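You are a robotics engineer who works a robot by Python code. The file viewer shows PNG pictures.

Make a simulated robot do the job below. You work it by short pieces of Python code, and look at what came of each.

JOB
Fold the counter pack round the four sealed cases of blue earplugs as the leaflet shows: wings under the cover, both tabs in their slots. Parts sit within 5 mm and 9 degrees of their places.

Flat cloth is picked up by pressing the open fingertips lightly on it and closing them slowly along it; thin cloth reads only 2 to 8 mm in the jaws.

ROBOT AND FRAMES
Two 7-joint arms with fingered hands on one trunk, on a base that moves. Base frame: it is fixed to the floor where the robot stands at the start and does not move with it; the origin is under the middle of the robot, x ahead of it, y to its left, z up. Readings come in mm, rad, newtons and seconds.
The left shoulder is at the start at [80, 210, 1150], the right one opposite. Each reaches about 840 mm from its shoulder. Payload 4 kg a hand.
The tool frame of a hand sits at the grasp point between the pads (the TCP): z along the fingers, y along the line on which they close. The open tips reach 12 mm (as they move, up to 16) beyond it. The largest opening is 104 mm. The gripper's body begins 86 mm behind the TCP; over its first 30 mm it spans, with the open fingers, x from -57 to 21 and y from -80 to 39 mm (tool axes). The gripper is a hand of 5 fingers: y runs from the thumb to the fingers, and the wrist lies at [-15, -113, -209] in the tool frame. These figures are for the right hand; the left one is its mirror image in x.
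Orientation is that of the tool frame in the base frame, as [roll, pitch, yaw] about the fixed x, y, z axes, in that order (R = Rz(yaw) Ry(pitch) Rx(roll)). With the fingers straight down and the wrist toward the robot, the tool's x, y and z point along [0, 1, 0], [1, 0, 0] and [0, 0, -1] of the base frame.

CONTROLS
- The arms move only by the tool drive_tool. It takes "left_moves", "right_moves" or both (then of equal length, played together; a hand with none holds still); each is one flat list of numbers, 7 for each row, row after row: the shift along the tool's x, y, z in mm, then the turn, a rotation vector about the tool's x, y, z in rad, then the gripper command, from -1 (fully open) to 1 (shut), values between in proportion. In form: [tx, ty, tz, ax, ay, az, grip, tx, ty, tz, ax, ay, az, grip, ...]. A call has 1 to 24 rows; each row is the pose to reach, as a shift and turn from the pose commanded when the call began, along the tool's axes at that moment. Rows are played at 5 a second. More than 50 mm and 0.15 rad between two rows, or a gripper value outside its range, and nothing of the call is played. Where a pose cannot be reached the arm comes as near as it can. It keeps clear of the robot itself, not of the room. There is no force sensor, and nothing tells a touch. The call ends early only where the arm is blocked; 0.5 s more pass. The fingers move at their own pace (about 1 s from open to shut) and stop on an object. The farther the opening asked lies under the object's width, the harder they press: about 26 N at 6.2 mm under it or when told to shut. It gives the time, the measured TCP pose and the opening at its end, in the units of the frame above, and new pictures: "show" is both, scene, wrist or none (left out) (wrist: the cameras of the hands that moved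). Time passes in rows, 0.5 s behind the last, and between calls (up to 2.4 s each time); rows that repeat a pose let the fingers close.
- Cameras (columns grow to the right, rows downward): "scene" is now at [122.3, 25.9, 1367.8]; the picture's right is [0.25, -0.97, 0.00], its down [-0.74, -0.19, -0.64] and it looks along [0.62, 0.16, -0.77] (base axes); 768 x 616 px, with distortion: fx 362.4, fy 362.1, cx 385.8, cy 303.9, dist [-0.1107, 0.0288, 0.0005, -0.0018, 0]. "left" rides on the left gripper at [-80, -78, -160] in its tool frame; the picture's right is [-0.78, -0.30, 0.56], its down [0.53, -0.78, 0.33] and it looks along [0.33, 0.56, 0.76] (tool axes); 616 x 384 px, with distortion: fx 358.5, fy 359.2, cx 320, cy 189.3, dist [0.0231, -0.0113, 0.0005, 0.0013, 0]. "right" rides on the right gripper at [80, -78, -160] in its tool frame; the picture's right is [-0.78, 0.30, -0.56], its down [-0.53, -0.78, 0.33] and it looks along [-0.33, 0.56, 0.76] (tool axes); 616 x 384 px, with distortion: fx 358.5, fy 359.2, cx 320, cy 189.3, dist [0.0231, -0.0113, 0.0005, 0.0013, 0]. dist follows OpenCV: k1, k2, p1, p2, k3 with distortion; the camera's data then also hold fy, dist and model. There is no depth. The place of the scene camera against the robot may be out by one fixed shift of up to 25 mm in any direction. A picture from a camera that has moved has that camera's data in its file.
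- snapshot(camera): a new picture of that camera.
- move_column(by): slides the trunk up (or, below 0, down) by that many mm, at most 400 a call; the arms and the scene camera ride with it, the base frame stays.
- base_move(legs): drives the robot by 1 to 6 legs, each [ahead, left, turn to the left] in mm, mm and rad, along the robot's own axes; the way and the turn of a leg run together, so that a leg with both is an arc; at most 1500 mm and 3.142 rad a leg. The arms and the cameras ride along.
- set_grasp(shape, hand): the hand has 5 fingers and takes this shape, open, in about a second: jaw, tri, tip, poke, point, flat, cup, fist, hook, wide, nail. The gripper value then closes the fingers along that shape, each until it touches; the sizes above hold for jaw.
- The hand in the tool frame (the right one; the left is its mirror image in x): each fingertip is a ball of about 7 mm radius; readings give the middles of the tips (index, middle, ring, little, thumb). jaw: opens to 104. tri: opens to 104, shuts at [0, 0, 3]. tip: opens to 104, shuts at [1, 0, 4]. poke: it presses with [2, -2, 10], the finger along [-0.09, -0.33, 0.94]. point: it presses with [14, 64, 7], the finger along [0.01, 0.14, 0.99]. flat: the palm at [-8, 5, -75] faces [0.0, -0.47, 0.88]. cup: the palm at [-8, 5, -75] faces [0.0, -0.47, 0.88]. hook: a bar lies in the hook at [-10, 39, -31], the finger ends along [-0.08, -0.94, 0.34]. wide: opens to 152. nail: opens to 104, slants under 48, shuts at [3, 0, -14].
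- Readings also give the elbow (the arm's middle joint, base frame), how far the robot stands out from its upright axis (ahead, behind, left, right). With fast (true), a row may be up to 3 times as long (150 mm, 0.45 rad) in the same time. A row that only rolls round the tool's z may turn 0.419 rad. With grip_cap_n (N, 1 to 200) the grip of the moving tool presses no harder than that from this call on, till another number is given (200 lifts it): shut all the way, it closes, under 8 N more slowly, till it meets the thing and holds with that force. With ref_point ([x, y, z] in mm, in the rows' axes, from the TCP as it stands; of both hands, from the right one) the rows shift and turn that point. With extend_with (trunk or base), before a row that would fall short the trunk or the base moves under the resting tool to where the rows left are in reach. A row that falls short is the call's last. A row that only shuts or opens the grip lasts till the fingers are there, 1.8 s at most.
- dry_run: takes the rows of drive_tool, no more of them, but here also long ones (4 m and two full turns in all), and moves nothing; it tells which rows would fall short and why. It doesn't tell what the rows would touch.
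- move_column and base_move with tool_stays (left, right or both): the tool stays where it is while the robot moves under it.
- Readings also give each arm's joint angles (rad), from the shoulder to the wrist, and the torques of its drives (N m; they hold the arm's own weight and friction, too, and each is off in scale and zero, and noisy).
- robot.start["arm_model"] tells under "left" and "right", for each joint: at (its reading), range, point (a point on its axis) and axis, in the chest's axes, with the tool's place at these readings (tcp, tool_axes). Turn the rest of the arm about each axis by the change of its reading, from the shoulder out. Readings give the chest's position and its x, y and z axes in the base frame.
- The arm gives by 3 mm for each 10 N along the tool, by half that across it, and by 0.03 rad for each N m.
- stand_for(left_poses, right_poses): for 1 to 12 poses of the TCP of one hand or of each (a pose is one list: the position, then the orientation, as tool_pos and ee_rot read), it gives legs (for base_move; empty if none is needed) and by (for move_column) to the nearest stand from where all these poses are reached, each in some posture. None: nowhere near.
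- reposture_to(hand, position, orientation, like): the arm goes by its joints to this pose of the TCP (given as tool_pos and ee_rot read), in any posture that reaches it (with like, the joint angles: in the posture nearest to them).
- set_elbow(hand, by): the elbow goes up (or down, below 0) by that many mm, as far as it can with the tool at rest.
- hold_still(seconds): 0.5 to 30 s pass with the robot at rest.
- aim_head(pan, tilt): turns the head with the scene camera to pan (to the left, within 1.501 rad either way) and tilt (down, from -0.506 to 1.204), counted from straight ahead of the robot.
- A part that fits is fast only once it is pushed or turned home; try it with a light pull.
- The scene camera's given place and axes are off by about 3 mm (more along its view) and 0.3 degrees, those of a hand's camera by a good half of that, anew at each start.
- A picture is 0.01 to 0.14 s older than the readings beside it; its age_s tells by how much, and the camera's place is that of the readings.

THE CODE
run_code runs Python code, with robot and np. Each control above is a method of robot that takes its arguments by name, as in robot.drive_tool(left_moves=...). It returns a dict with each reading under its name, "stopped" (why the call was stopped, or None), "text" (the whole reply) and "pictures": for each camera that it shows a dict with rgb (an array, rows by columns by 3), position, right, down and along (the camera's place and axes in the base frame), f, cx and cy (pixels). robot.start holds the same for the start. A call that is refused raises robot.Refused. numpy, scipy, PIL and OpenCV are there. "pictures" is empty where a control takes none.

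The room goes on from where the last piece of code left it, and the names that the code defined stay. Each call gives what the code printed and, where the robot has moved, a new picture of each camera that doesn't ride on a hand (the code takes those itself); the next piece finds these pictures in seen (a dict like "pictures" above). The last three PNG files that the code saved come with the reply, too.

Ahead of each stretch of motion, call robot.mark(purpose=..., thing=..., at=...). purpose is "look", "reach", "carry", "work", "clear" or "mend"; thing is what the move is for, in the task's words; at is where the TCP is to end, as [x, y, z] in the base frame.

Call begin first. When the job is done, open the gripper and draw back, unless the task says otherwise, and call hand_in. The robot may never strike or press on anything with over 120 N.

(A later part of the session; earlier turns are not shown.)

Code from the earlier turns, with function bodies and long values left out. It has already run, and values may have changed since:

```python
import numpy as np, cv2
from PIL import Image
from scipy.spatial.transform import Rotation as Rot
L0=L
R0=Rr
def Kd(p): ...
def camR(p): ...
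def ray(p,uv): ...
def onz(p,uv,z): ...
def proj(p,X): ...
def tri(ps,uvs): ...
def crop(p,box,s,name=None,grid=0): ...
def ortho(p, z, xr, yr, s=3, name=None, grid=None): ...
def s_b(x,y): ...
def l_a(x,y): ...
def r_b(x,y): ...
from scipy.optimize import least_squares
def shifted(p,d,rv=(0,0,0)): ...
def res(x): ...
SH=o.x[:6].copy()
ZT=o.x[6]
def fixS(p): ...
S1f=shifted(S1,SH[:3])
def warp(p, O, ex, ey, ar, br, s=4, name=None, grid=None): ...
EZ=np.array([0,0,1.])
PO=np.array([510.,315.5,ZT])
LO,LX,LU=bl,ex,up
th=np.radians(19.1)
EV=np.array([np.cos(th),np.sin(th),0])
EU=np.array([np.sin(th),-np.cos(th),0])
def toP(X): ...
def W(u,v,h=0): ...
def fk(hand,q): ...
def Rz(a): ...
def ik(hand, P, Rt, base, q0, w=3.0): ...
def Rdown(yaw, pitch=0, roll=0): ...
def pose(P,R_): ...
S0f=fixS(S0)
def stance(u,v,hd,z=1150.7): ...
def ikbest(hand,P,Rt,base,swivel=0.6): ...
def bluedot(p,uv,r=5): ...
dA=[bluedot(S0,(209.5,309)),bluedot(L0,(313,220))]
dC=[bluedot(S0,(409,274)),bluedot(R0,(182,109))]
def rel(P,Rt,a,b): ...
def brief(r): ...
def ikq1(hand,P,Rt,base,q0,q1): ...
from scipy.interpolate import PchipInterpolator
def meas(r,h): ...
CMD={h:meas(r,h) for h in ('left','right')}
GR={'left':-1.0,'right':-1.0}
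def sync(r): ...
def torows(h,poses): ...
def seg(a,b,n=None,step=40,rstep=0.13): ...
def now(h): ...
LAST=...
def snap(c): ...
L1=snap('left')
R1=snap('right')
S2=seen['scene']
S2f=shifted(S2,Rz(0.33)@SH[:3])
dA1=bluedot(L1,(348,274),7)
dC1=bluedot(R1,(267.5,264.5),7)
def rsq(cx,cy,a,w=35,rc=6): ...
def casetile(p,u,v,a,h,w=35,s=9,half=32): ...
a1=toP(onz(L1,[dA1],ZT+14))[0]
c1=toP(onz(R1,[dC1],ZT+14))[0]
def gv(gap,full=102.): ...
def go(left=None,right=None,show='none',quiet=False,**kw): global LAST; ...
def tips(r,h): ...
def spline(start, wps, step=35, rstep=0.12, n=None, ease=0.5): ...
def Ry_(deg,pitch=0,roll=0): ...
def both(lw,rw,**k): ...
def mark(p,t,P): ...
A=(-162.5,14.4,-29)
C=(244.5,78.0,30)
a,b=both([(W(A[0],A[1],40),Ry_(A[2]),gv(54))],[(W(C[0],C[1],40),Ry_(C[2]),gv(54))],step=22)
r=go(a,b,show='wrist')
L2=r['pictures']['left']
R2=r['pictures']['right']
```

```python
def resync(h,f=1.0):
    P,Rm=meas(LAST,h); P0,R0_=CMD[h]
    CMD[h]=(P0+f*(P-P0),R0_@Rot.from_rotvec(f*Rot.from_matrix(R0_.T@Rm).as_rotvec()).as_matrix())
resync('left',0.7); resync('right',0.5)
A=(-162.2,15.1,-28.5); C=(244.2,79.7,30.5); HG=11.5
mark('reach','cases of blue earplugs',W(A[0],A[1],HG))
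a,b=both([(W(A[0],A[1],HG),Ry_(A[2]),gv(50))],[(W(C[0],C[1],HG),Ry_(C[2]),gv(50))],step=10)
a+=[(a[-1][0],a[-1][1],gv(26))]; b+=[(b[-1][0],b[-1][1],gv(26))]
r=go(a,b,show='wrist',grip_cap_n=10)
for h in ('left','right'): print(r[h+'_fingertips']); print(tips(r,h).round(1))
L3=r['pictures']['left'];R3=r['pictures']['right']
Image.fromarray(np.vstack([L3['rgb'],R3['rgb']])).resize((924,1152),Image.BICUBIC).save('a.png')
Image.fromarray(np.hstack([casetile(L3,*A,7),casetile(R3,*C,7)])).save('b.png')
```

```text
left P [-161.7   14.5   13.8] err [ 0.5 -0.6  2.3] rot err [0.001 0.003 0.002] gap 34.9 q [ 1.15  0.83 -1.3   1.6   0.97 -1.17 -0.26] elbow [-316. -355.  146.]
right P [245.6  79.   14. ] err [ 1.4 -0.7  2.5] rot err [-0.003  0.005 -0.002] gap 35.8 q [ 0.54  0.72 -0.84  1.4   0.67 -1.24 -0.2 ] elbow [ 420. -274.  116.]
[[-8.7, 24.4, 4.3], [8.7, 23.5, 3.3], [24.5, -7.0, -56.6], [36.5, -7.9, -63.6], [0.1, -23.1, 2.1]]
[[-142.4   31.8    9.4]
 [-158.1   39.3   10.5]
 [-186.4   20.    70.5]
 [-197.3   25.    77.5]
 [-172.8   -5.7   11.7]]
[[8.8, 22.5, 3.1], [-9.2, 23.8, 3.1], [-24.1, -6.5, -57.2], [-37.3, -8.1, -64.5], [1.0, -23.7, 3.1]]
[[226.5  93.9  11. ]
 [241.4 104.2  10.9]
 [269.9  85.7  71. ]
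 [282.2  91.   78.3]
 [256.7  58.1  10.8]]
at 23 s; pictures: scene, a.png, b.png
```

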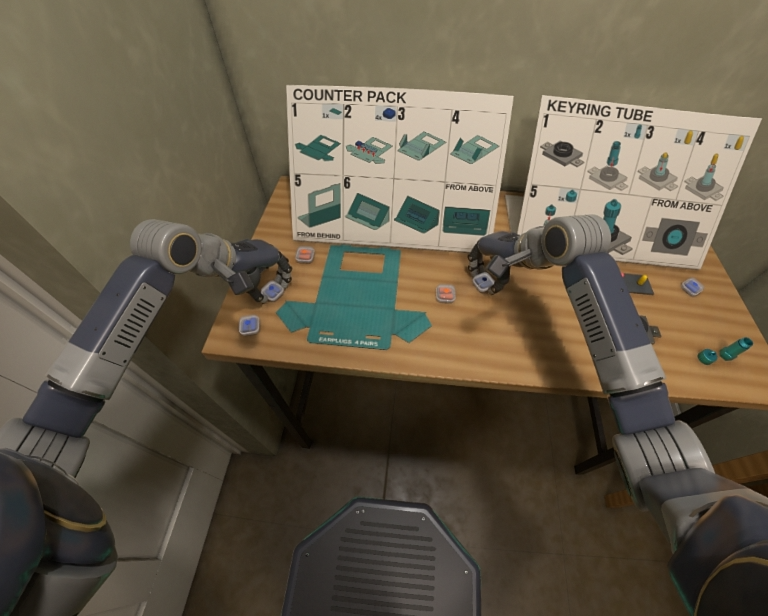

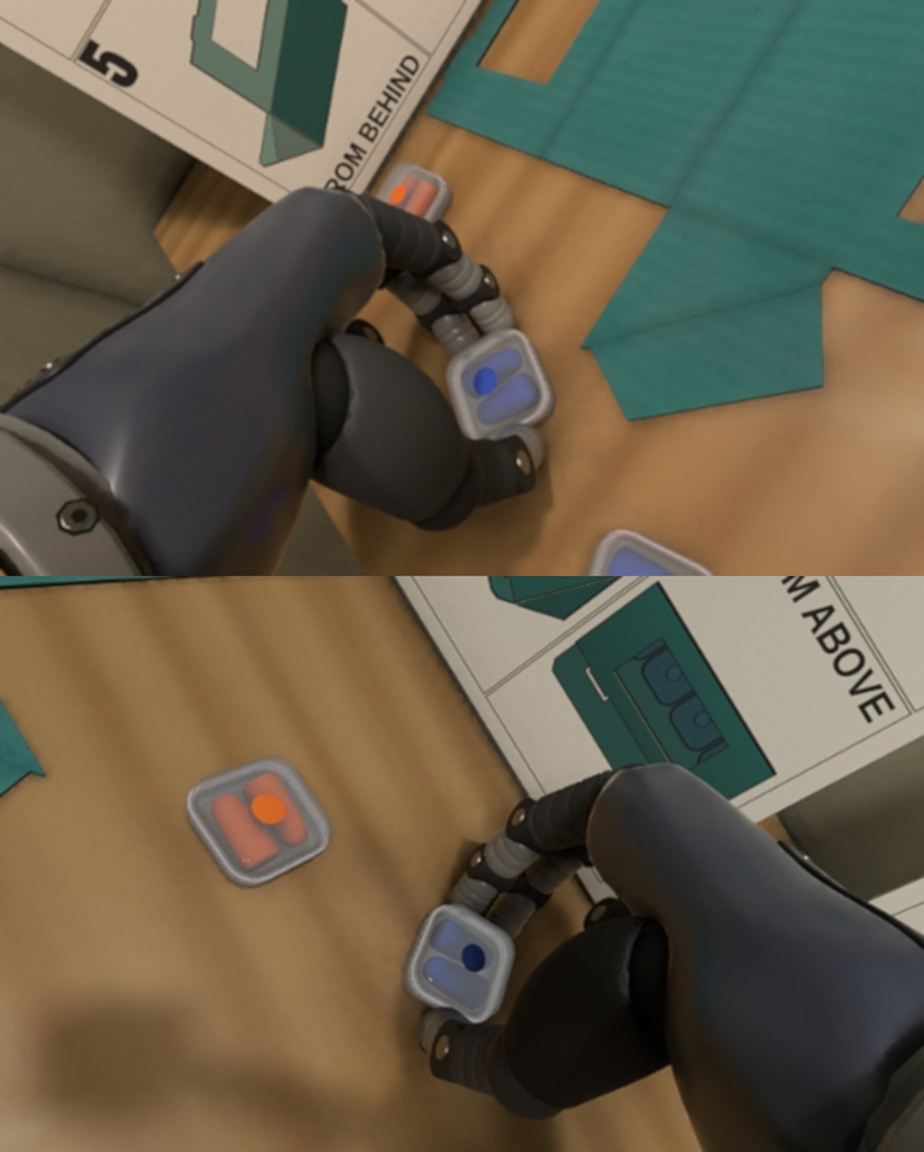

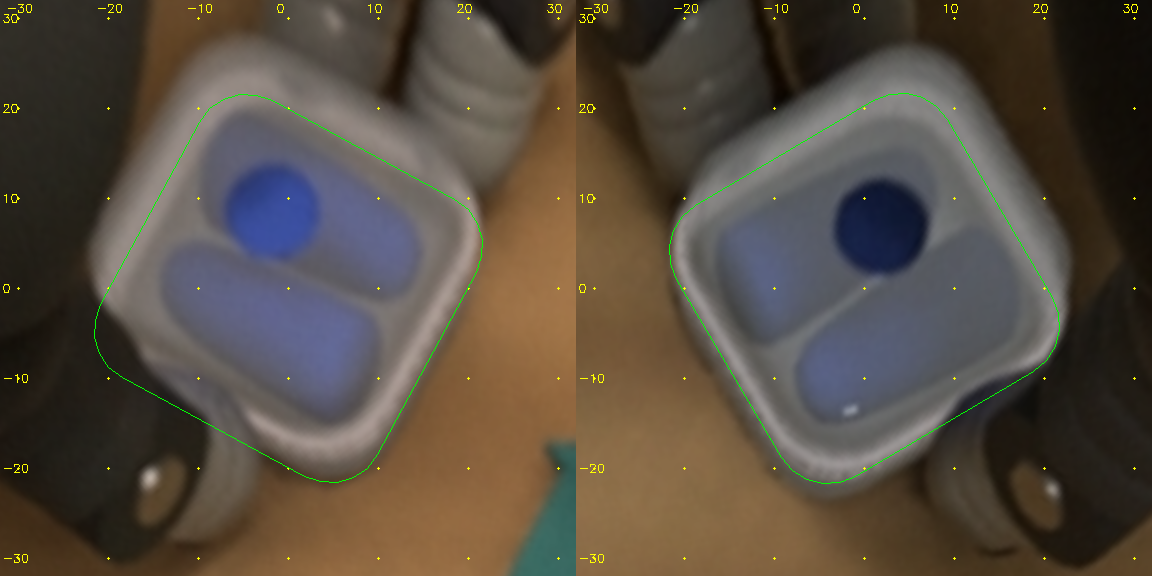

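```python
G3={h:meas(r,h) for h in ('left','right')}
TV=-19.3
mark('carry','cases of blue earplugs',W(-18,TV,15))
g=gv(26)
a=spline(now('left'),[(W(A[0]+3,A[1],36),Ry_(A[2]),g),(W(-80,-8,48),Ry_(-10),g),(W(-20,TV,32),Ry_(0),g)],step=28)
b=spline(now('right'),[(W(C[0],C[1]-2,38),Ry_(C[2]),g),(W(250,20,58),Ry_(15),g)],n=len(a))
r=go(a,b,show='wrist')
for h in ('left','right'): print(r[h+'_fingertips'])
L4=r['pictures']['left'];R4=r['pictures']['right']
Image.fromarray(np.vstack([L4['rgb'],R4['rgb']])).resize((924,1152),Image.BICUBIC).save('a.png')
def tooltile(p,r,h,z,s=9,half=32):
    P,Rm=meas(r,h)
    o=warp(p,P+Rm[:,2]*z,-Rm[:,0],Rm[:,1],(-half,half),(-half,half),s,None,10)
    q=rsq(0,0,0); q=np.c_[(q[:,0]+half)*s,(half-q[:,1])*s]
    cv2.polylines(o,[np.round(q).astype(np.int32)],True,(0,255,0),1); return o
Image.fromarray(np.vstack([np.hstack([tooltile(L4,r,'left',z),tooltile(R4,r,'right',z)]) for z in (-4,5)])).save('b.png')
warp(L4,W(0,0,0),EU,EV,(-100,150),(-100,100),5,'c.png',20);
```

```text
left P [-19.1 -20.2  33.9] err [ 0.9 -0.9  1.9] rot err [0.003 0.001 0.002] gap 32.5 q [ 0.75  0.71 -1.36  1.89  0.27 -1.51  0.8 ] elbow [-253. -302.  118.]
right P [250.   19.7  58. ] err [ 0.  -0.3 -0. ] rot err [-0.006  0.004 -0.001] gap 32.6 q [ 0.61  0.61 -0.88  1.77  0.42 -1.48  0.18] elbow [ 416. -304.   97.]
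[[-8.6, 23.3, 3.9], [9.4, 23.2, 2.7], [25.6, -5.1, -65.3], [35.7, -5.7, -71.0], [0.1, -23.1, 2.1]]
[[8.0, 23.1, 3.7], [-9.9, 22.6, 3.3], [-25.2, -4.5, -65.9], [-36.6, -5.6, -69.1], [0.2, -22.9, 2.8]]
at 25 s; pictures: scene, a.png, b.png, c.png
```

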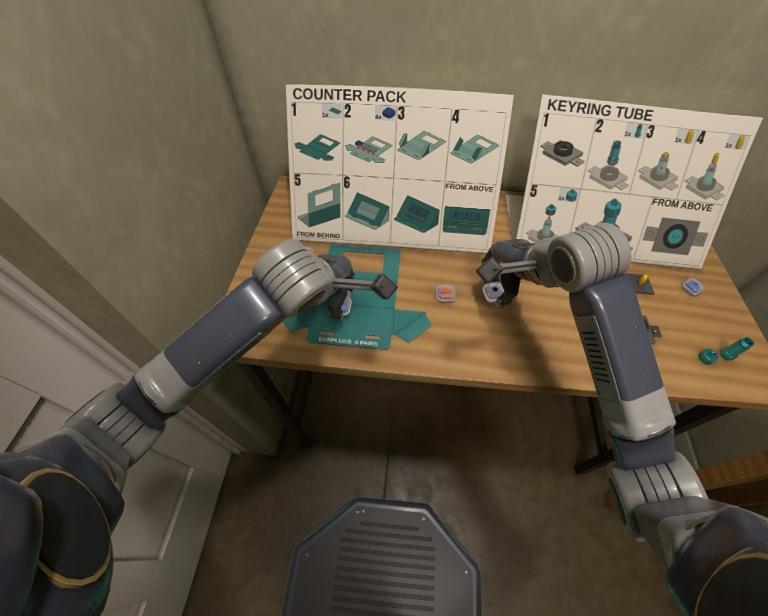

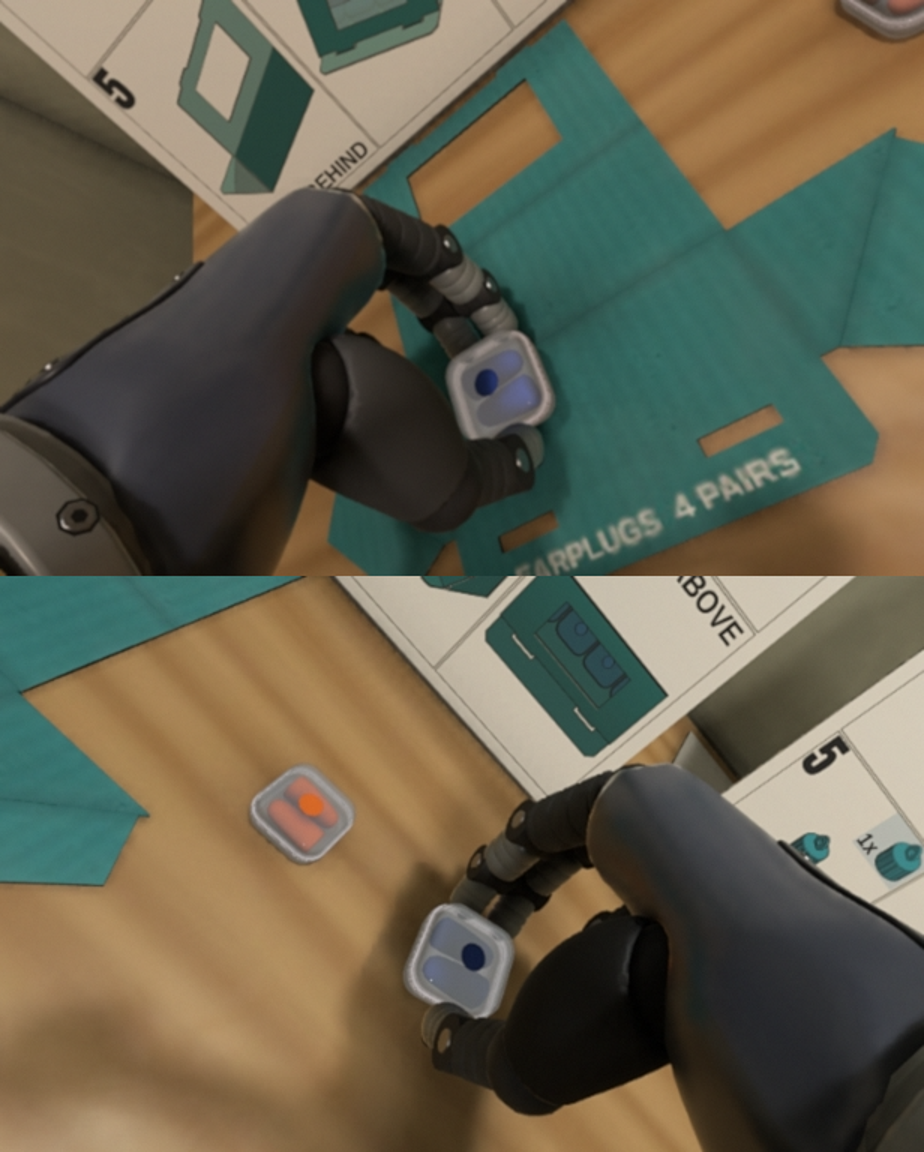

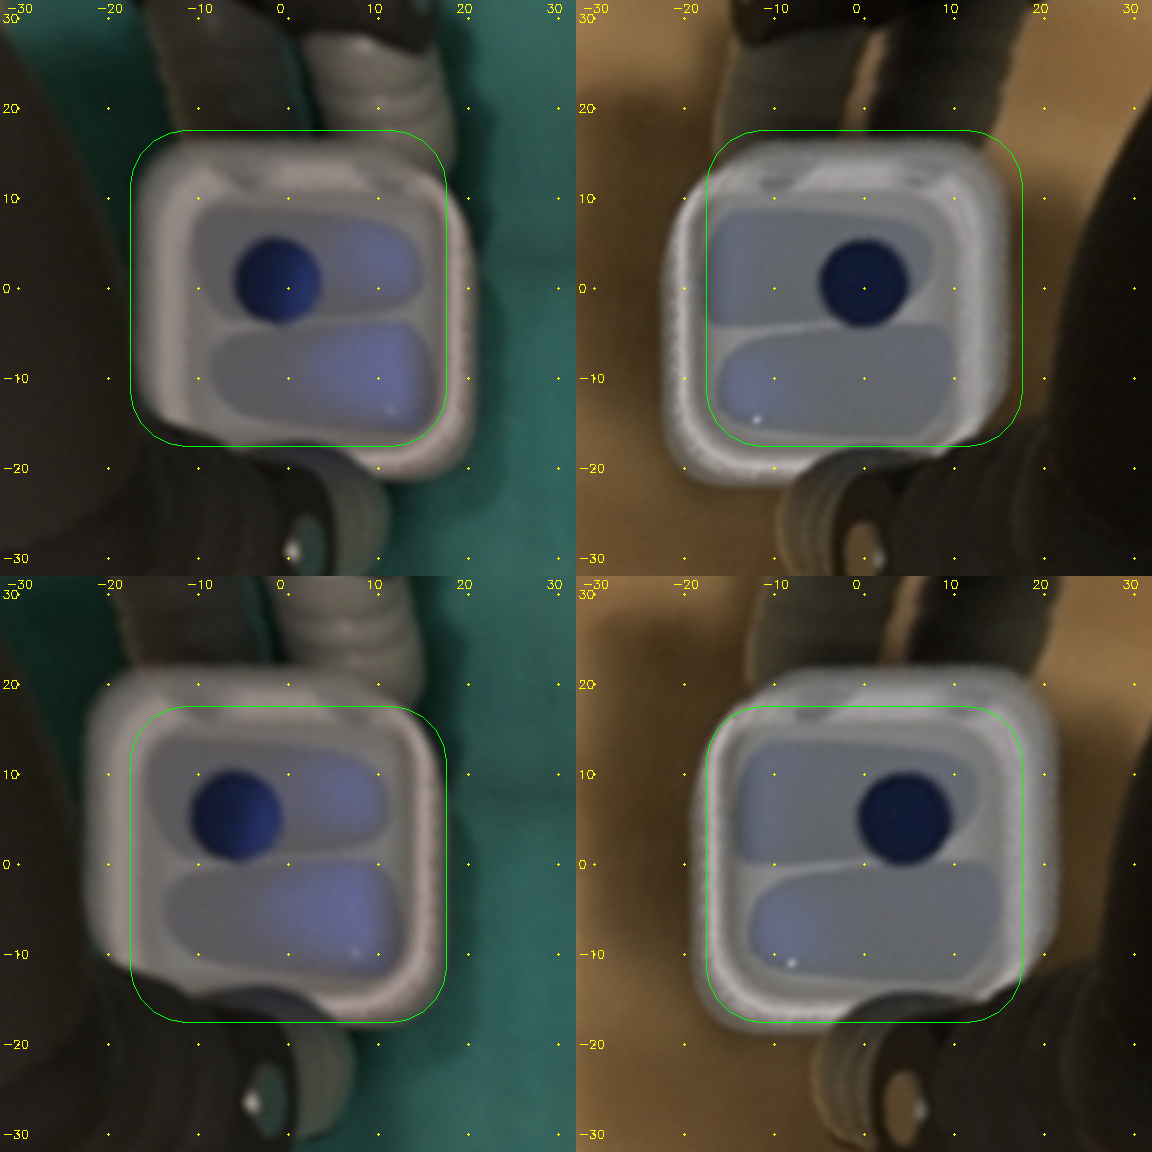

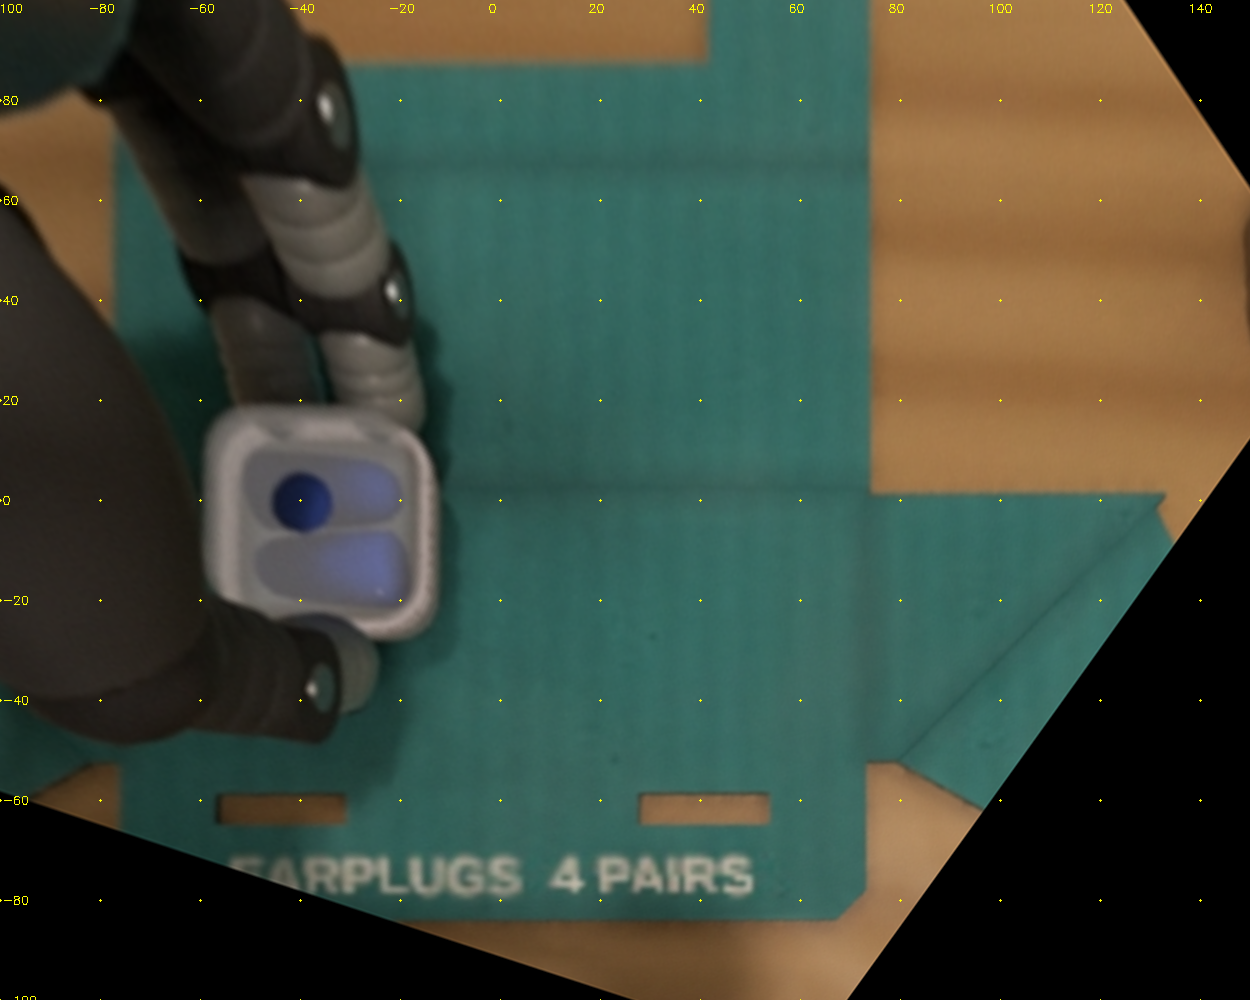

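```python
mark('carry','cases of blue earplugs',W(-18,TV,15))
pA=W(-18.9,-18.6,13.3)
a=spline(now('left'),[(pA,Ry_(0),g)],step=7); a+=[(pA,Ry_(0),g),(pA,Ry_(0),gv(46))]
r=go(a,None,show='wrist'); L5=r['pictures']['left']
warp(L5,W(0,0,16.5),EU,EV,(-100,100),(-100,60),5,'a.png',20);
B=(-184,-63,15)
mark('reach','cases of blue earplugs',W(B[0],B[1],12))
a=spline(now('left'),[(W(-20,-19,42),Ry_(0),gv(50)),(W(-110,-45,90),Ry_(8),gv(54)),(W(B[0]-4,B[1],108),Ry_(B[2]),gv(54))],step=32)
r=go(a,None,show='wrist'); L6=r['pictures']['left']
mark('carry','cases of blue earplugs',W(18,TV,15))
b=spline(now('right'),[(W(110,-12,52),Ry_(4),g),(W(22,TV,36),Ry_(0),g)],step=34)
r=go(None,b,show='wrist'); R6=r['pictures']['right']
warp(R6,W(0,0,0),EU,EV,(-150,100),(-100,100),5,'b.png',20)
Image.fromarray(np.hstack([tooltile(R6,r,'right',-4),casetile(L6,*B,7)])).save('c.png')
```

```text
left P [-18.7 -18.4  16.3] err [0.2 0.2 3. ] rot err [0.001 0.001 0.004] gap 50.3 q [ 0.77  0.67 -1.4   1.86  0.23 -1.45  0.78] elbow [-252. -309.  114.]
left P [-187.9  -64.3  106.9] err [ 0.1 -1.3 -1.1] rot err [0.002 0.007 0.001] gap 53.8 q [ 1.2   0.77 -1.19  2.12  0.48 -1.71  0.61] elbow [-305. -373.  129.]
right P [ 21.7 -20.1  36.6] err [-0.3 -0.8  0.6] rot err [-0.001  0.001 -0.005] gap 32.5 q [-0.15  0.76 -0.94  1.49  0.04 -1.63  1.05] elbow [ 298. -229.  127.]
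at 31 s; pictures: scene, a.png, b.png, c.png
```

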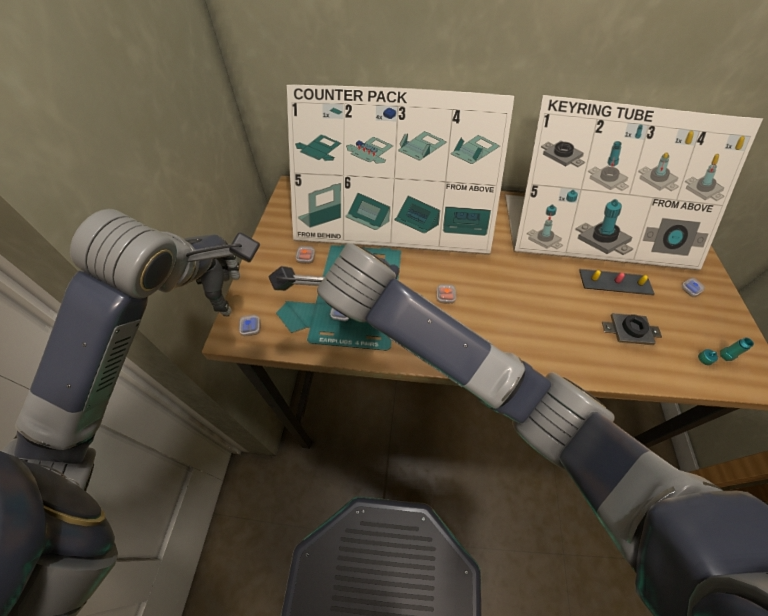

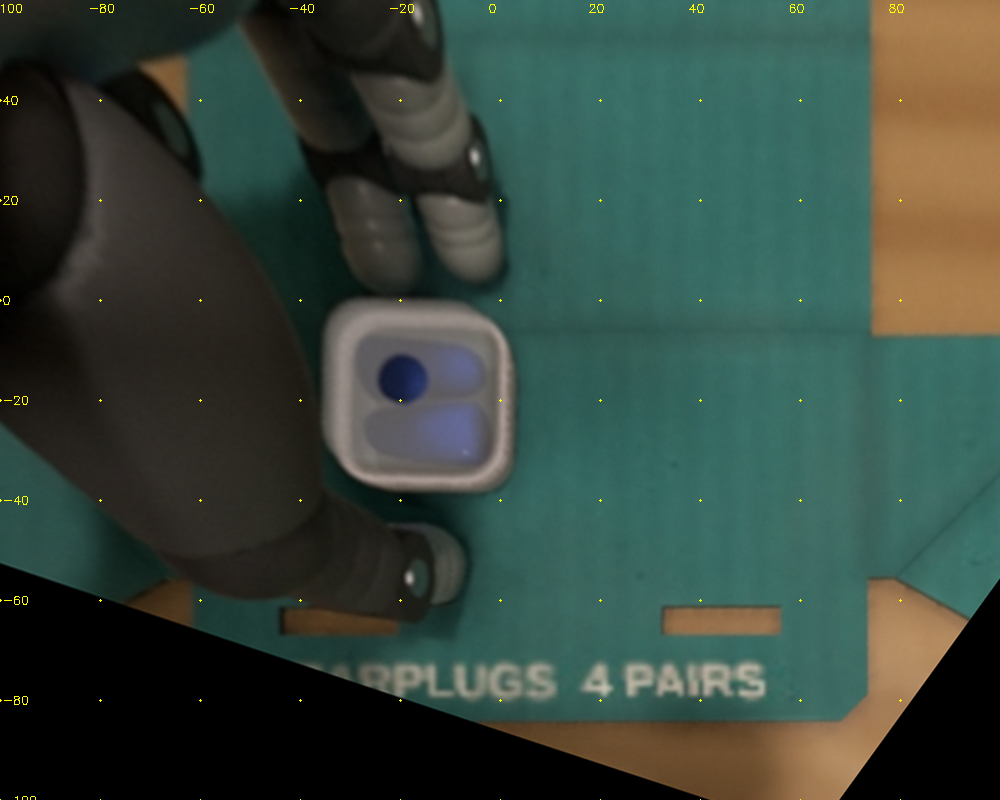

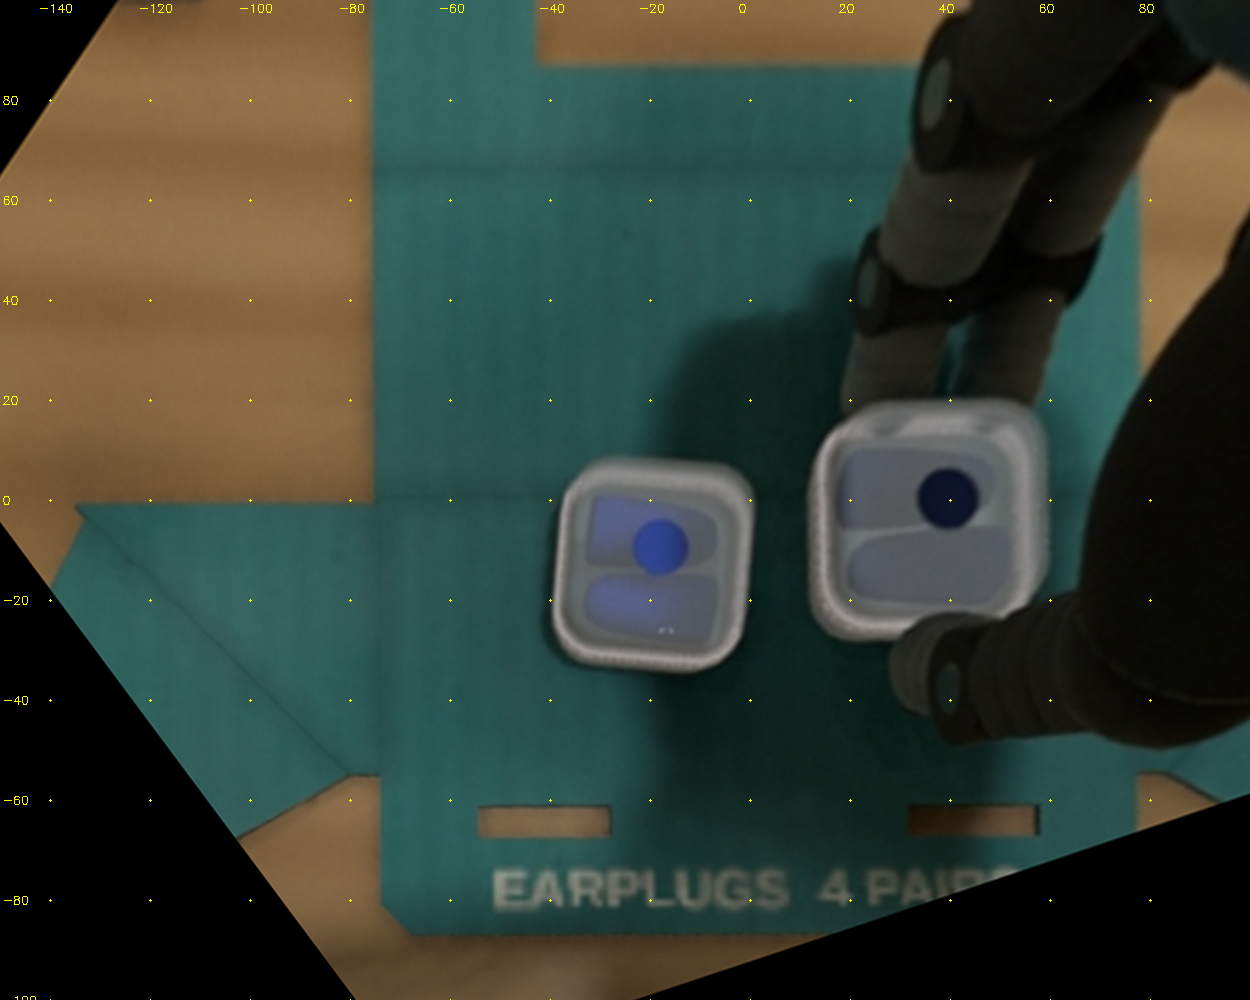

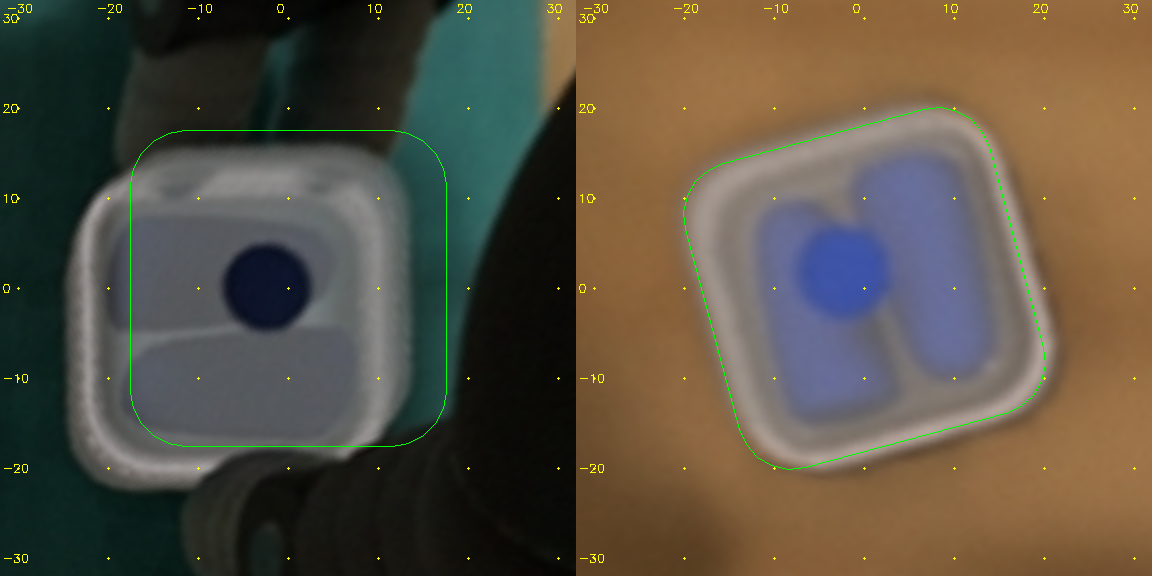

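```python
MP0=dict(w=75,wb=75.3,vf=-84.5,ch=6,vc=154,wu=43.5,w0=86,w1=137.5,s0=29,s1=55.5,sv0=-59,sv1=-65.3,ap=133.5,f1u=145,f1v=-28,f2u=105.5,f2v=-67,f3u=82,f3v=-53)
def edges(m,parts=('base','wingL','wingR','back')):
    E=[]  # (p,q): card on the left of p->q
    def add(p,q,s): E.append((np.array([s*p[0],p[1]]),np.array([s*q[0],q[1]])) if s>0 else (np.array([s*q[0],q[1]]),np.array([s*p[0],p[1]])))
    for s in (1,-1):
        if 'base' in parts:
            add((0,m['vf']),(m['w']-m['ch'],m['vf']),s); add((m['w'],m['vf']+m['ch']),(m['w'],m['f3v']),s)
            add((m['s0'],m['sv0']),(m['s1'],m['sv0']),s); add((m['s1'],m['sv1']),(m['s0'],m['sv1']),s)
            add((m['s1'],m['sv0']),(m['s1'],m['sv1']),s); add((m['s0'],m['sv1']),(m['s0'],m['sv0']),s)
        if ('wingR' if s>0 else 'wingL') in parts:
            add((m['f3u'],m['f3v']),(m['f2u'],m['f2v']),s); add((m['f2u'],m['f2v']),(m['f1u'],m['f1v']),s); add((m['f1u'],m['f1v']),(m['ap']-1,-3),s); add((m['ap'],0),(m['wb'],0),s)
        if 'back' in parts:
            add((m['wb'],0),(m['wb'],m['vc']),s); add((m['wu'],m['w0']),(0,m['w0']),s); add((m['wu'],m['w1']),(m['wu'],m['w0']),s); add((0,m['w1']),(m['wu'],m['w1']),s)
    return E
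def samples(m,parts=('base','wingL','wingR','back'),d=4):
    P=[];N=[]
    for (p,q),(p0,q0) in zip(edges(m,parts),edges(MP0,parts)):
        L_=np.linalg.norm(q0-p0); n=max(1,int((L_-4)/d)); t=(q-p)/np.linalg.norm(q-p)
        for a in ((2+(np.arange(n)+0.5)*(L_-4)/n)/L_): P.append(p+(q-p)*a); N.append([t[1],-t[0]])
    return np.array(P),np.array(N)
from scipy.ndimage import map_coordinates
def findedge(p,X,Nn,rng_=3.0):
    im=p['rgb'].astype(float); ts=np.linspace(-rng_,rng_,25)
    Q=X[:,None,:]+ts[None,:,None]*Nn[:,None,:]; uv=proj(p,Q.reshape(-1,3))
    ch=[map_coordinates(im[...,k],[uv[:,1],uv[:,0]],order=1,cval=-1).reshape(len(X),-1) for k in range(3)]
    inside=(ch[0]>=0).all(1); Rr_,G,Bb=ch
    green=(G[:,:3].mean(1)>1.35*Rr_[:,:3].mean(1))&(G[:,:3].mean(1)>35); wood=(Rr_[:,-3:].mean(1)>1.15*G[:,-3:].mean(1))&(Rr_[:,-3:].mean(1)>1.5*Bb[:,-3:].mean(1))&(Rr_[:,-3:].mean(1)>70)
    ok=inside&green&wood; sig=Rr_-G*0.6
    lo=sig[:,:3].mean(1); hi=sig[:,-3:].mean(1); fr=np.clip((sig-lo[:,None])/np.maximum(hi-lo,1)[:,None],0,1)
    t=rng_-np.trapezoid(fr,ts,axis=1) if hasattr(np,'trapezoid') else rng_-np.trapz(fr,ts,axis=1)
    return ok,proj(p,X+t[:,None]*Nn)
def P3(P,pp,h):
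    c,s=np.cos(pp[2]),np.sin(pp[2]); u=pp[0]+c*P[:,0]-s*P[:,1]; v=pp[1]+s*P[:,0]+c*P[:,1]
    return PO+u[:,None]*EU+v[:,None]*EV+h*EZ
def N3(N,pp): return P3(N,(0,0,pp[2]),0)-PO
def hecorr(p,he,d=np.zeros(6)):
    M=camR(p); return shifted(p,M@he[:3]+d[:3],M@he[3:]+d[3:])
pics=[('left',L0),('left',L1),('left',L2),('left',L3),('left',L4),('left',L5),('left',L6),('right',R0),('right',R1),('right',R2),('right',R3),('right',R4),('right',R6)]
keys=list(MP0); nk=len(keys); TH=1.5
def unpack(x): return dict(zip(keys,x[:nk])),x[nk:nk+3],x[nk+3],{'left':x[nk+4:nk+10],'right':x[nk+10:nk+16]},x[nk+16],x[nk+17:].reshape(-1,6)
x=np.r_[[MP0[k] for k in keys],0,0,0,0,np.zeros(12),1.5,np.zeros(6*len(pics))]
def edge_res(q,uv,X,Nn,h,t):
    o=np.array(q['position']); face=((o-X)*Nn).sum(1)>0
    v=ray(q,uv); z=PO[2]+h-np.where(face,t,0); Y=o+v*((z-o[2])/v[:,2])[:,None]
    return ((Y-X)*Nn).sum(1)
for it in range(3):
    m,pp,h0,he,t,D=unpack(x); P,N=samples(m); obs=[]
    for (h,p),d in zip(pics,D):
        ok,uv=findedge(hecorr(p,he[h],d),P3(P,pp,h0),N3(N,pp),3.2); obs.append((ok,uv[ok]))
    def f(x):
        m,pp,h0,he,t,D=unpack(x); P,N=samples(m); X=P3(P,pp,h0); Nn=N3(N,pp); r_=[]
        for (h,p),d,(ok,uv) in zip(pics,D,obs):
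            if ok.sum()>3: r_.append(edge_res(hecorr(p,he[h],d),uv,X[ok],Nn[ok],h0,t)/0.4)
        return np.concatenate(r_+[(x[:nk]-np.array([MP0[k] for k in keys]))/3,(D/np.array([.8,.8,.8,.003,.003,.003])).ravel(),he['left']/np.array([1.7]*3+[.003]*3),he['right']/np.array([1.7]*3+[.003]*3)])
    s=least_squares(f,x,loss='soft_l1',f_scale=2,x_scale='jac',max_nfev=12); x=s.x
m,pp,h0,he,t,D=unpack(x); print({k:round(v,1) for k,v in m.items()}); print('pp',pp,'h0',h0,'thick',t,'rms',np.std(s.fun)); print({k:v.round(4) for k,v in he.items()}); print([int(o[0].sum()) for o in obs]); print(np.round(D*np.array([1,1,1,1000,1000,1000]),1))
```

```text
{'w': np.float64(74.0), 'wb': np.float64(75.0), 'vf': np.float64(-84.6), 'ch': np.float64(6.0), 'vc': np.float64(154.0), 'wu': np.float64(42.9), 'w0': np.float64(85.5), 'w1': np.float64(137.0), 's0': np.float64(29.1), 's1': np.float64(54.8), 'sv0': np.float64(-59.3), 'sv1': np.float64(-65.5), 'ap': np.float64(132.3), 'f1u': np.float64(144.4), 'f1v': np.float64(-28.3), 'f2u': np.float64(105.4), 'f2v': np.float64(-67.3), 'f3u': np.float64(81.5), 'f3v': np.float64(-53.9)}
pp [-0.1994258   1.00400583  0.00405459] h0 3.098575570446595 thick 0.762243374665397 rms 0.25170319696689586
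{'left': array([-4.9620e-01, -1.3996e+00, -1.0681e+00, -1.1000e-03, -2.3000e-03,
       -1.9000e-03]), 'right': array([-1.0691e+00, -1.6319e+00,  2.2309e+00,  6.0000e-04,  2.3000e-03,
        0.0000e+00])}
[266, 204, 120, 106, 172, 151, 97, 86, 88, 41, 6, 57, 166]
[[ 0.8  0.2  1.4 -1.5  2.  -0.3]
 [ 0.1 -0.4  0.2  1.3 -1.  -0.5]
 [ 0.5 -0.1  0.4 -0.2 -1.1  2.4]
 [-0.9 -0.2 -0.5 -0.  -0.9  1.7]
 [ 0.1 -0.5 -0.3 -0.1 -0.3 -0.5]
 [-1.2  0.5  0.1  0.8  0.6 -0.6]
 [ 0.3  0.3 -0.6  0.1  0.   0.8]
 [-0.2 -0.1  0.2  0.1  0.  -0.2]
 [-0.2  0.2  0.2  0.9 -1.  -0.7]
 [-0.2 -0.3 -0.1 -0.6  0.3  1. ]
 [-0.1  0.1  0.1  0.4  0.2  0.1]
 [ 0.1  0.3 -0.6 -0.8  0.7 -1.2]
 [ 0.7 -0.  -0.3 -0.6 -2.3  0.6]]
at 31 s; pictures: none, as the robot has not moved
```

```python
MP=dict(m); HE={k:v.copy() for k,v in he.items()}
corr={id(p):hecorr(p,HE[h],d) for (h,p),d in zip(pics,D)}
# redefine pack frame on the card's top face
PO=PO+pp[0]*EU+pp[1]*EV+h0*EZ; th=th+pp[2]; EV=np.array([np.cos(th),np.sin(th),0]); EU=np.array([np.sin(th),-np.cos(th),0]); print(PO,np.degrees(th))
PP=np.zeros(3)
def locate(p,h,parts=('base','wingL','wingR','back'),pp=None,verbose=True):
    pp=PP if pp is None else pp
    P,N=samples(MP,parts); X=P3(P,pp,0); Nn=N3(N,pp); d=np.zeros(6)
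    for it in range(3):
        ok,uv=findedge(hecorr(p,HE[h],d),X,Nn,3.2 if it else 4.5)
        s=least_squares(lambda d:np.r_[edge_res(hecorr(p,HE[h],d),uv[ok],X[ok],Nn[ok],0,0.8)/0.4,d/np.array([1.5,1.5,.8,.002,.002,.003])],d,loss='soft_l1',f_scale=2,x_scale=[1,1,1,.003,.003,.003]); d=s.x
    if verbose: print('locate n',ok.sum(),'d',(d[:3]@np.c_[EU,EV,EZ]).round(1),(d[3:]*1000).round(1),'rms',np.std(s.fun).round(2))
    return hecorr(p,HE[h],d)
def dot(p,X,r=9):
    uv=proj(p,X)[0]
    for _ in range(2):
        im=p['rgb'].astype(float); x,y=int(round(uv[0])),int(round(uv[1])); R_=r+5
        sub=im[y-R_:y+R_+1,x-R_:x+R_+1]; s=(sub[...,2]+2)/(sub[...,0]+sub[...,1]+6); s=cv2.GaussianBlur(s,(0,0),0.7)
        yy,xx=np.mgrid[-R_:R_+1,-R_:R_+1]; w=(s>0.5*(np.percentile(s,97)+np.percentile(s,55)))&(xx**2+yy**2<=R_**2)
        uv=np.array([x+xx[w].mean(),y+yy[w].mean()])
    return uv
cL5,cR6,cR3,cL3,cL6=[corr[id(p)] for p in (L5,R6,R3,L3,L6)]
X,e=tri([cL5,cR6],[dot(cL5,W(-19,-18,16)),dot(cR6,W(-19,-18,16))]); print('A placed',toP(X),e); HD=toP(X)[2]
# held case: dot depth from the grasp picture
uv3=dot(cR3,W(245,79,14)); Xg=onz(cR3,[uv3],PO[2]+HD-1.2)[0]; dep=np.linalg.norm(Xg-cR3['position'])
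uv6=dot(cR6,meas(LAST,'right')[0]); Xh=cR6['position']+ray(cR6,[uv6])[0]*dep; print(uv3,uv6,'held dot',toP(Xh),'cmd',toP(CMD['right'][0]))
print('B',toP(onz(cL6,[dot(cL6,W(-184,-64,14),6)],PO[2]+HD-1.2)))
Image.fromarray(np.hstack([casetile(cL5,*toP(X)[:2],0,7),casetile(cR6,*toP(X)[:2],0,7)])).save('a.png')
```

```text
[510.88347853 316.01697587 801.41778207] 19.33231108139668
A placed [-21.64924349 -14.74640473  11.86626758] [0.5370064985276561, 0.5370064985276686]
[315.07065217 254.14130435] [314.6 252.9] held dot [ 21.04128894 -15.73734471  32.15533456] cmd [ 22.11691907 -20.39384833  32.90142443]
B [[-184.42789112  -61.7349345    10.66626758]]
at 31 s; pictures: a.png
```

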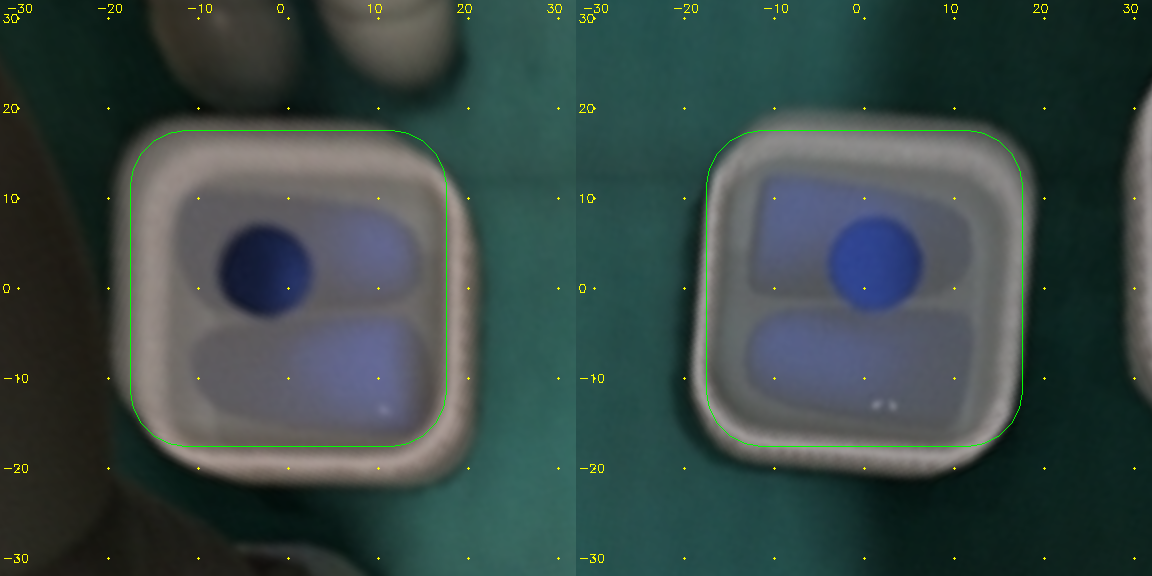

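```python
mark('carry','cases of blue earplugs',W(20.5,-22.3,12))
pC=W(20.5,-22.3,11.6)
b=spline(now('right'),[(pC,Ry_(0.5),g)],step=7)
r=go(None,b,show='wrist'); R7=r['pictures']['right']; c7=locate(R7,'right')
HD=14.5
def casepos(c,u,v,hd=None,r_=9):
    hd=HD if hd is None else hd
    return toP(onz(c,[dot(c,W(u,v,hd),r_)],PO[2]+hd))[0]
pa=casepos(c7,-22,-16); pc=casepos(c7,18,-19); print(pa,pc)
Image.fromarray(np.hstack([casetile(c7,*pa[:2],0,7.5,34),casetile(c7,*pc[:2],0,7.5,34)])).save('a.png')
warp(c7,W(0,0,0),EU,EV,(-100,100),(-100,60),6,'b.png',20);
```

```text
right P [ 20.2 -21.9  11.8] err [-0.3  0.4  0.2] rot err [ 0.001  0.002 -0.   ] gap 32.7 q [-0.14  0.72 -0.96  1.47  0.02 -1.58  1.06] elbow [ 300. -239.  114.]
locate n 159 d [ 0.1  0.1 -0.1] [ 1.1 -1.3 -0.8] rms 0.24
[-21.93117683 -15.19208881  14.5       ] [ 18.78330261 -17.67267183  14.5       ]
at 33 s; pictures: scene, a.png, b.png
```

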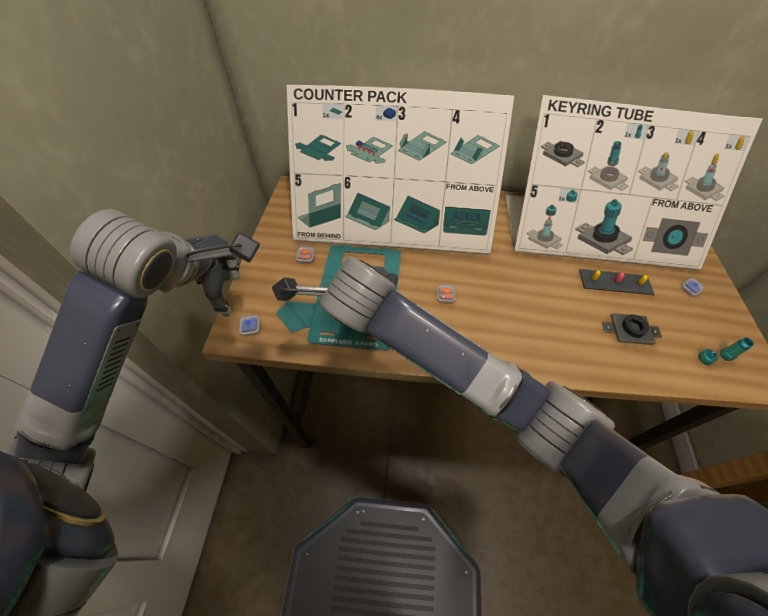

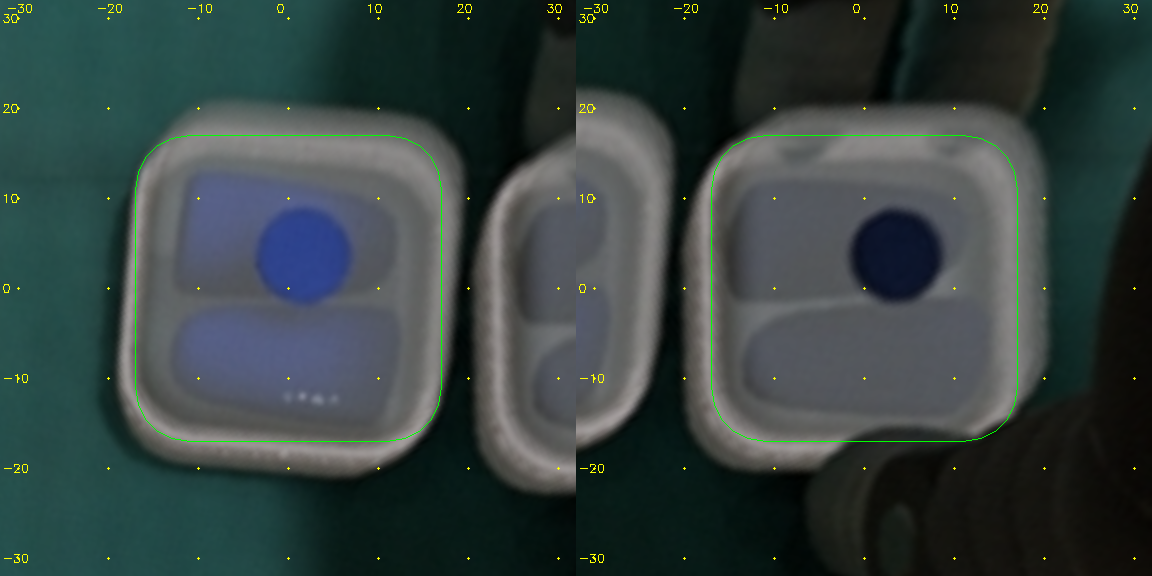

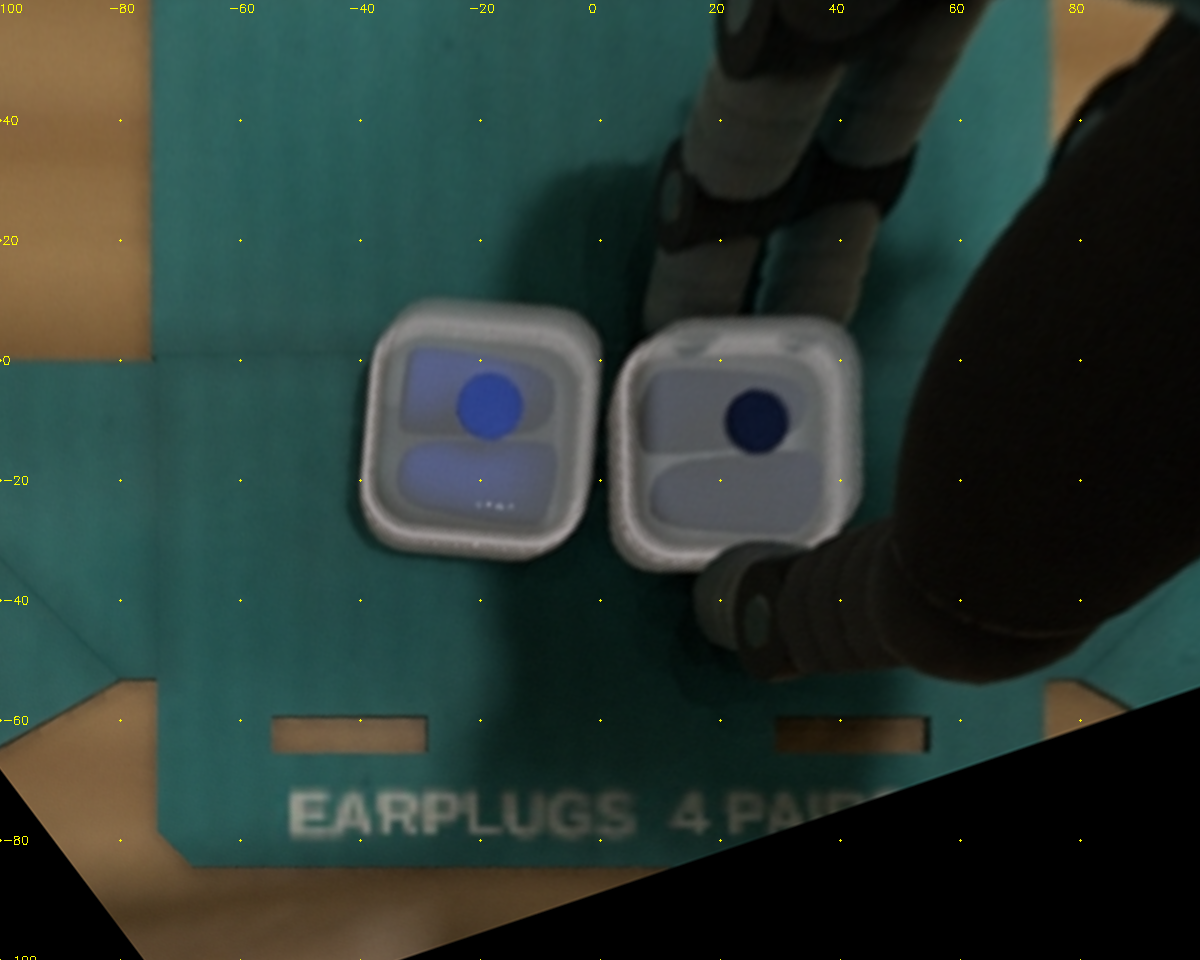

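```python
S2f=shifted(S2,Rz(0.33)@SH[:3])
print('S2 check',toP(onz(S2f,[bluedot(S2,(484,279)),bluedot(S2,(694,284.5)),bluedot(S2,(248,322))],PO[2]+13)).round(1),'S1',toP(onz(S1f,[(199.5,272.3)],PO[2]+13)).round(1))
print('leaflet2 edge',toP(onz(S2f,[(514,251),(703,267)],PO[2])).round())
D=(693,117,-57); B=(-184.5,-62.8,15)
mark('clear','cases of blue earplugs',W(20,-22,45))
r=go(None,[(pC,Ry_(0.5),gv(44))],show='wrist'); R8=r['pictures']['right']
mark('reach','cases of blue earplugs',W(D[0],D[1],12))
b=spline(now('right'),[(W(23,-22,42),Ry_(0),gv(48)),(W(130,-15,85),Ry_(-8),gv(54)),(W(500,40,100),Ry_(-42),gv(54)),(W(D[0]-8,D[1]-8,58),Ry_(D[2]),gv(54))],step=42)
a=[now('left')]*8; a+=spline(now('left'),[(W(B[0],B[1],38),Ry_(B[2]),gv(52))],n=len(b)-8-4)
print(len(b),robot.dry_run(right_moves=torows('right',b[:24]))['text'])
r=go(a,b,show='wrist'); R9=r['pictures']['right']; L9=r['pictures']['left']
c8=locate(R8,'right'); print('C',casepos(c8,18,-19),'A',casepos(c8,-22,-16))
c9=hecorr(R9,HE['right']); cl9=hecorr(L9,HE['left'])
Image.fromarray(np.vstack([L9['rgb'],R9['rgb']])).resize((924,1152),Image.BICUBIC).save('a.png')
Image.fromarray(np.hstack([casetile(cl9,*B,6.5,34),casetile(c9,*D,6.5,34)])).save('b.png')
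```

```text
S2 check [[ 236.2   77.2   13. ]
 [ 682.7  112.5   13. ]
 [-189.3  -62.5   13. ]] S1 [[692.2 112.8  13. ]]
leaflet2 edge [[309. 173.   0.]
 [738. 177.   0.]]
right P [ 20.1 -22.1  11.6] err [-0.4  0.2 -0. ] rot err [ 0.001  0.004 -0.   ] gap 48.0 q [-0.14  0.72 -0.96  1.47  0.02 -1.57  1.06] elbow [ 300. -239.  114.]
20 every row is in reach
right fingertips at the last pose, as now bent (base frame): [[870.0, -307.0, 853.0], [857.0, -319.0, 854.0], [819.0, -310.0, 913.0], [811.0, -318.0, 920.0], [815.0, -274.0, 854.0]]
left P [-185.3  -63.7   39.4] err [-0.8 -0.9  1.4] rot err [ 0.003  0.003 -0.002] gap 54.1 q [ 1.37  0.58 -1.42  2.06  0.29 -1.52  0.54] elbow [-270. -414.   96.]
right P [683.2 109.2  56.8] err [-1.8  0.2 -1.2] rot err [ 0.005  0.005 -0.006] gap 53.6 q [ 0.72  1.11 -0.5   0.71  0.09 -1.2   0.62] elbow [ 490. -238.  199.]
locate n 154 d [ 0.1  0.  -0.2] [ 1.4 -1.4 -0.6] rms 0.23
C [ 18.86340003 -17.23784625  14.5       ] A [-21.83746665 -15.22067898  14.5       ]
at 39 s; pictures: scene, a.png, b.png
```

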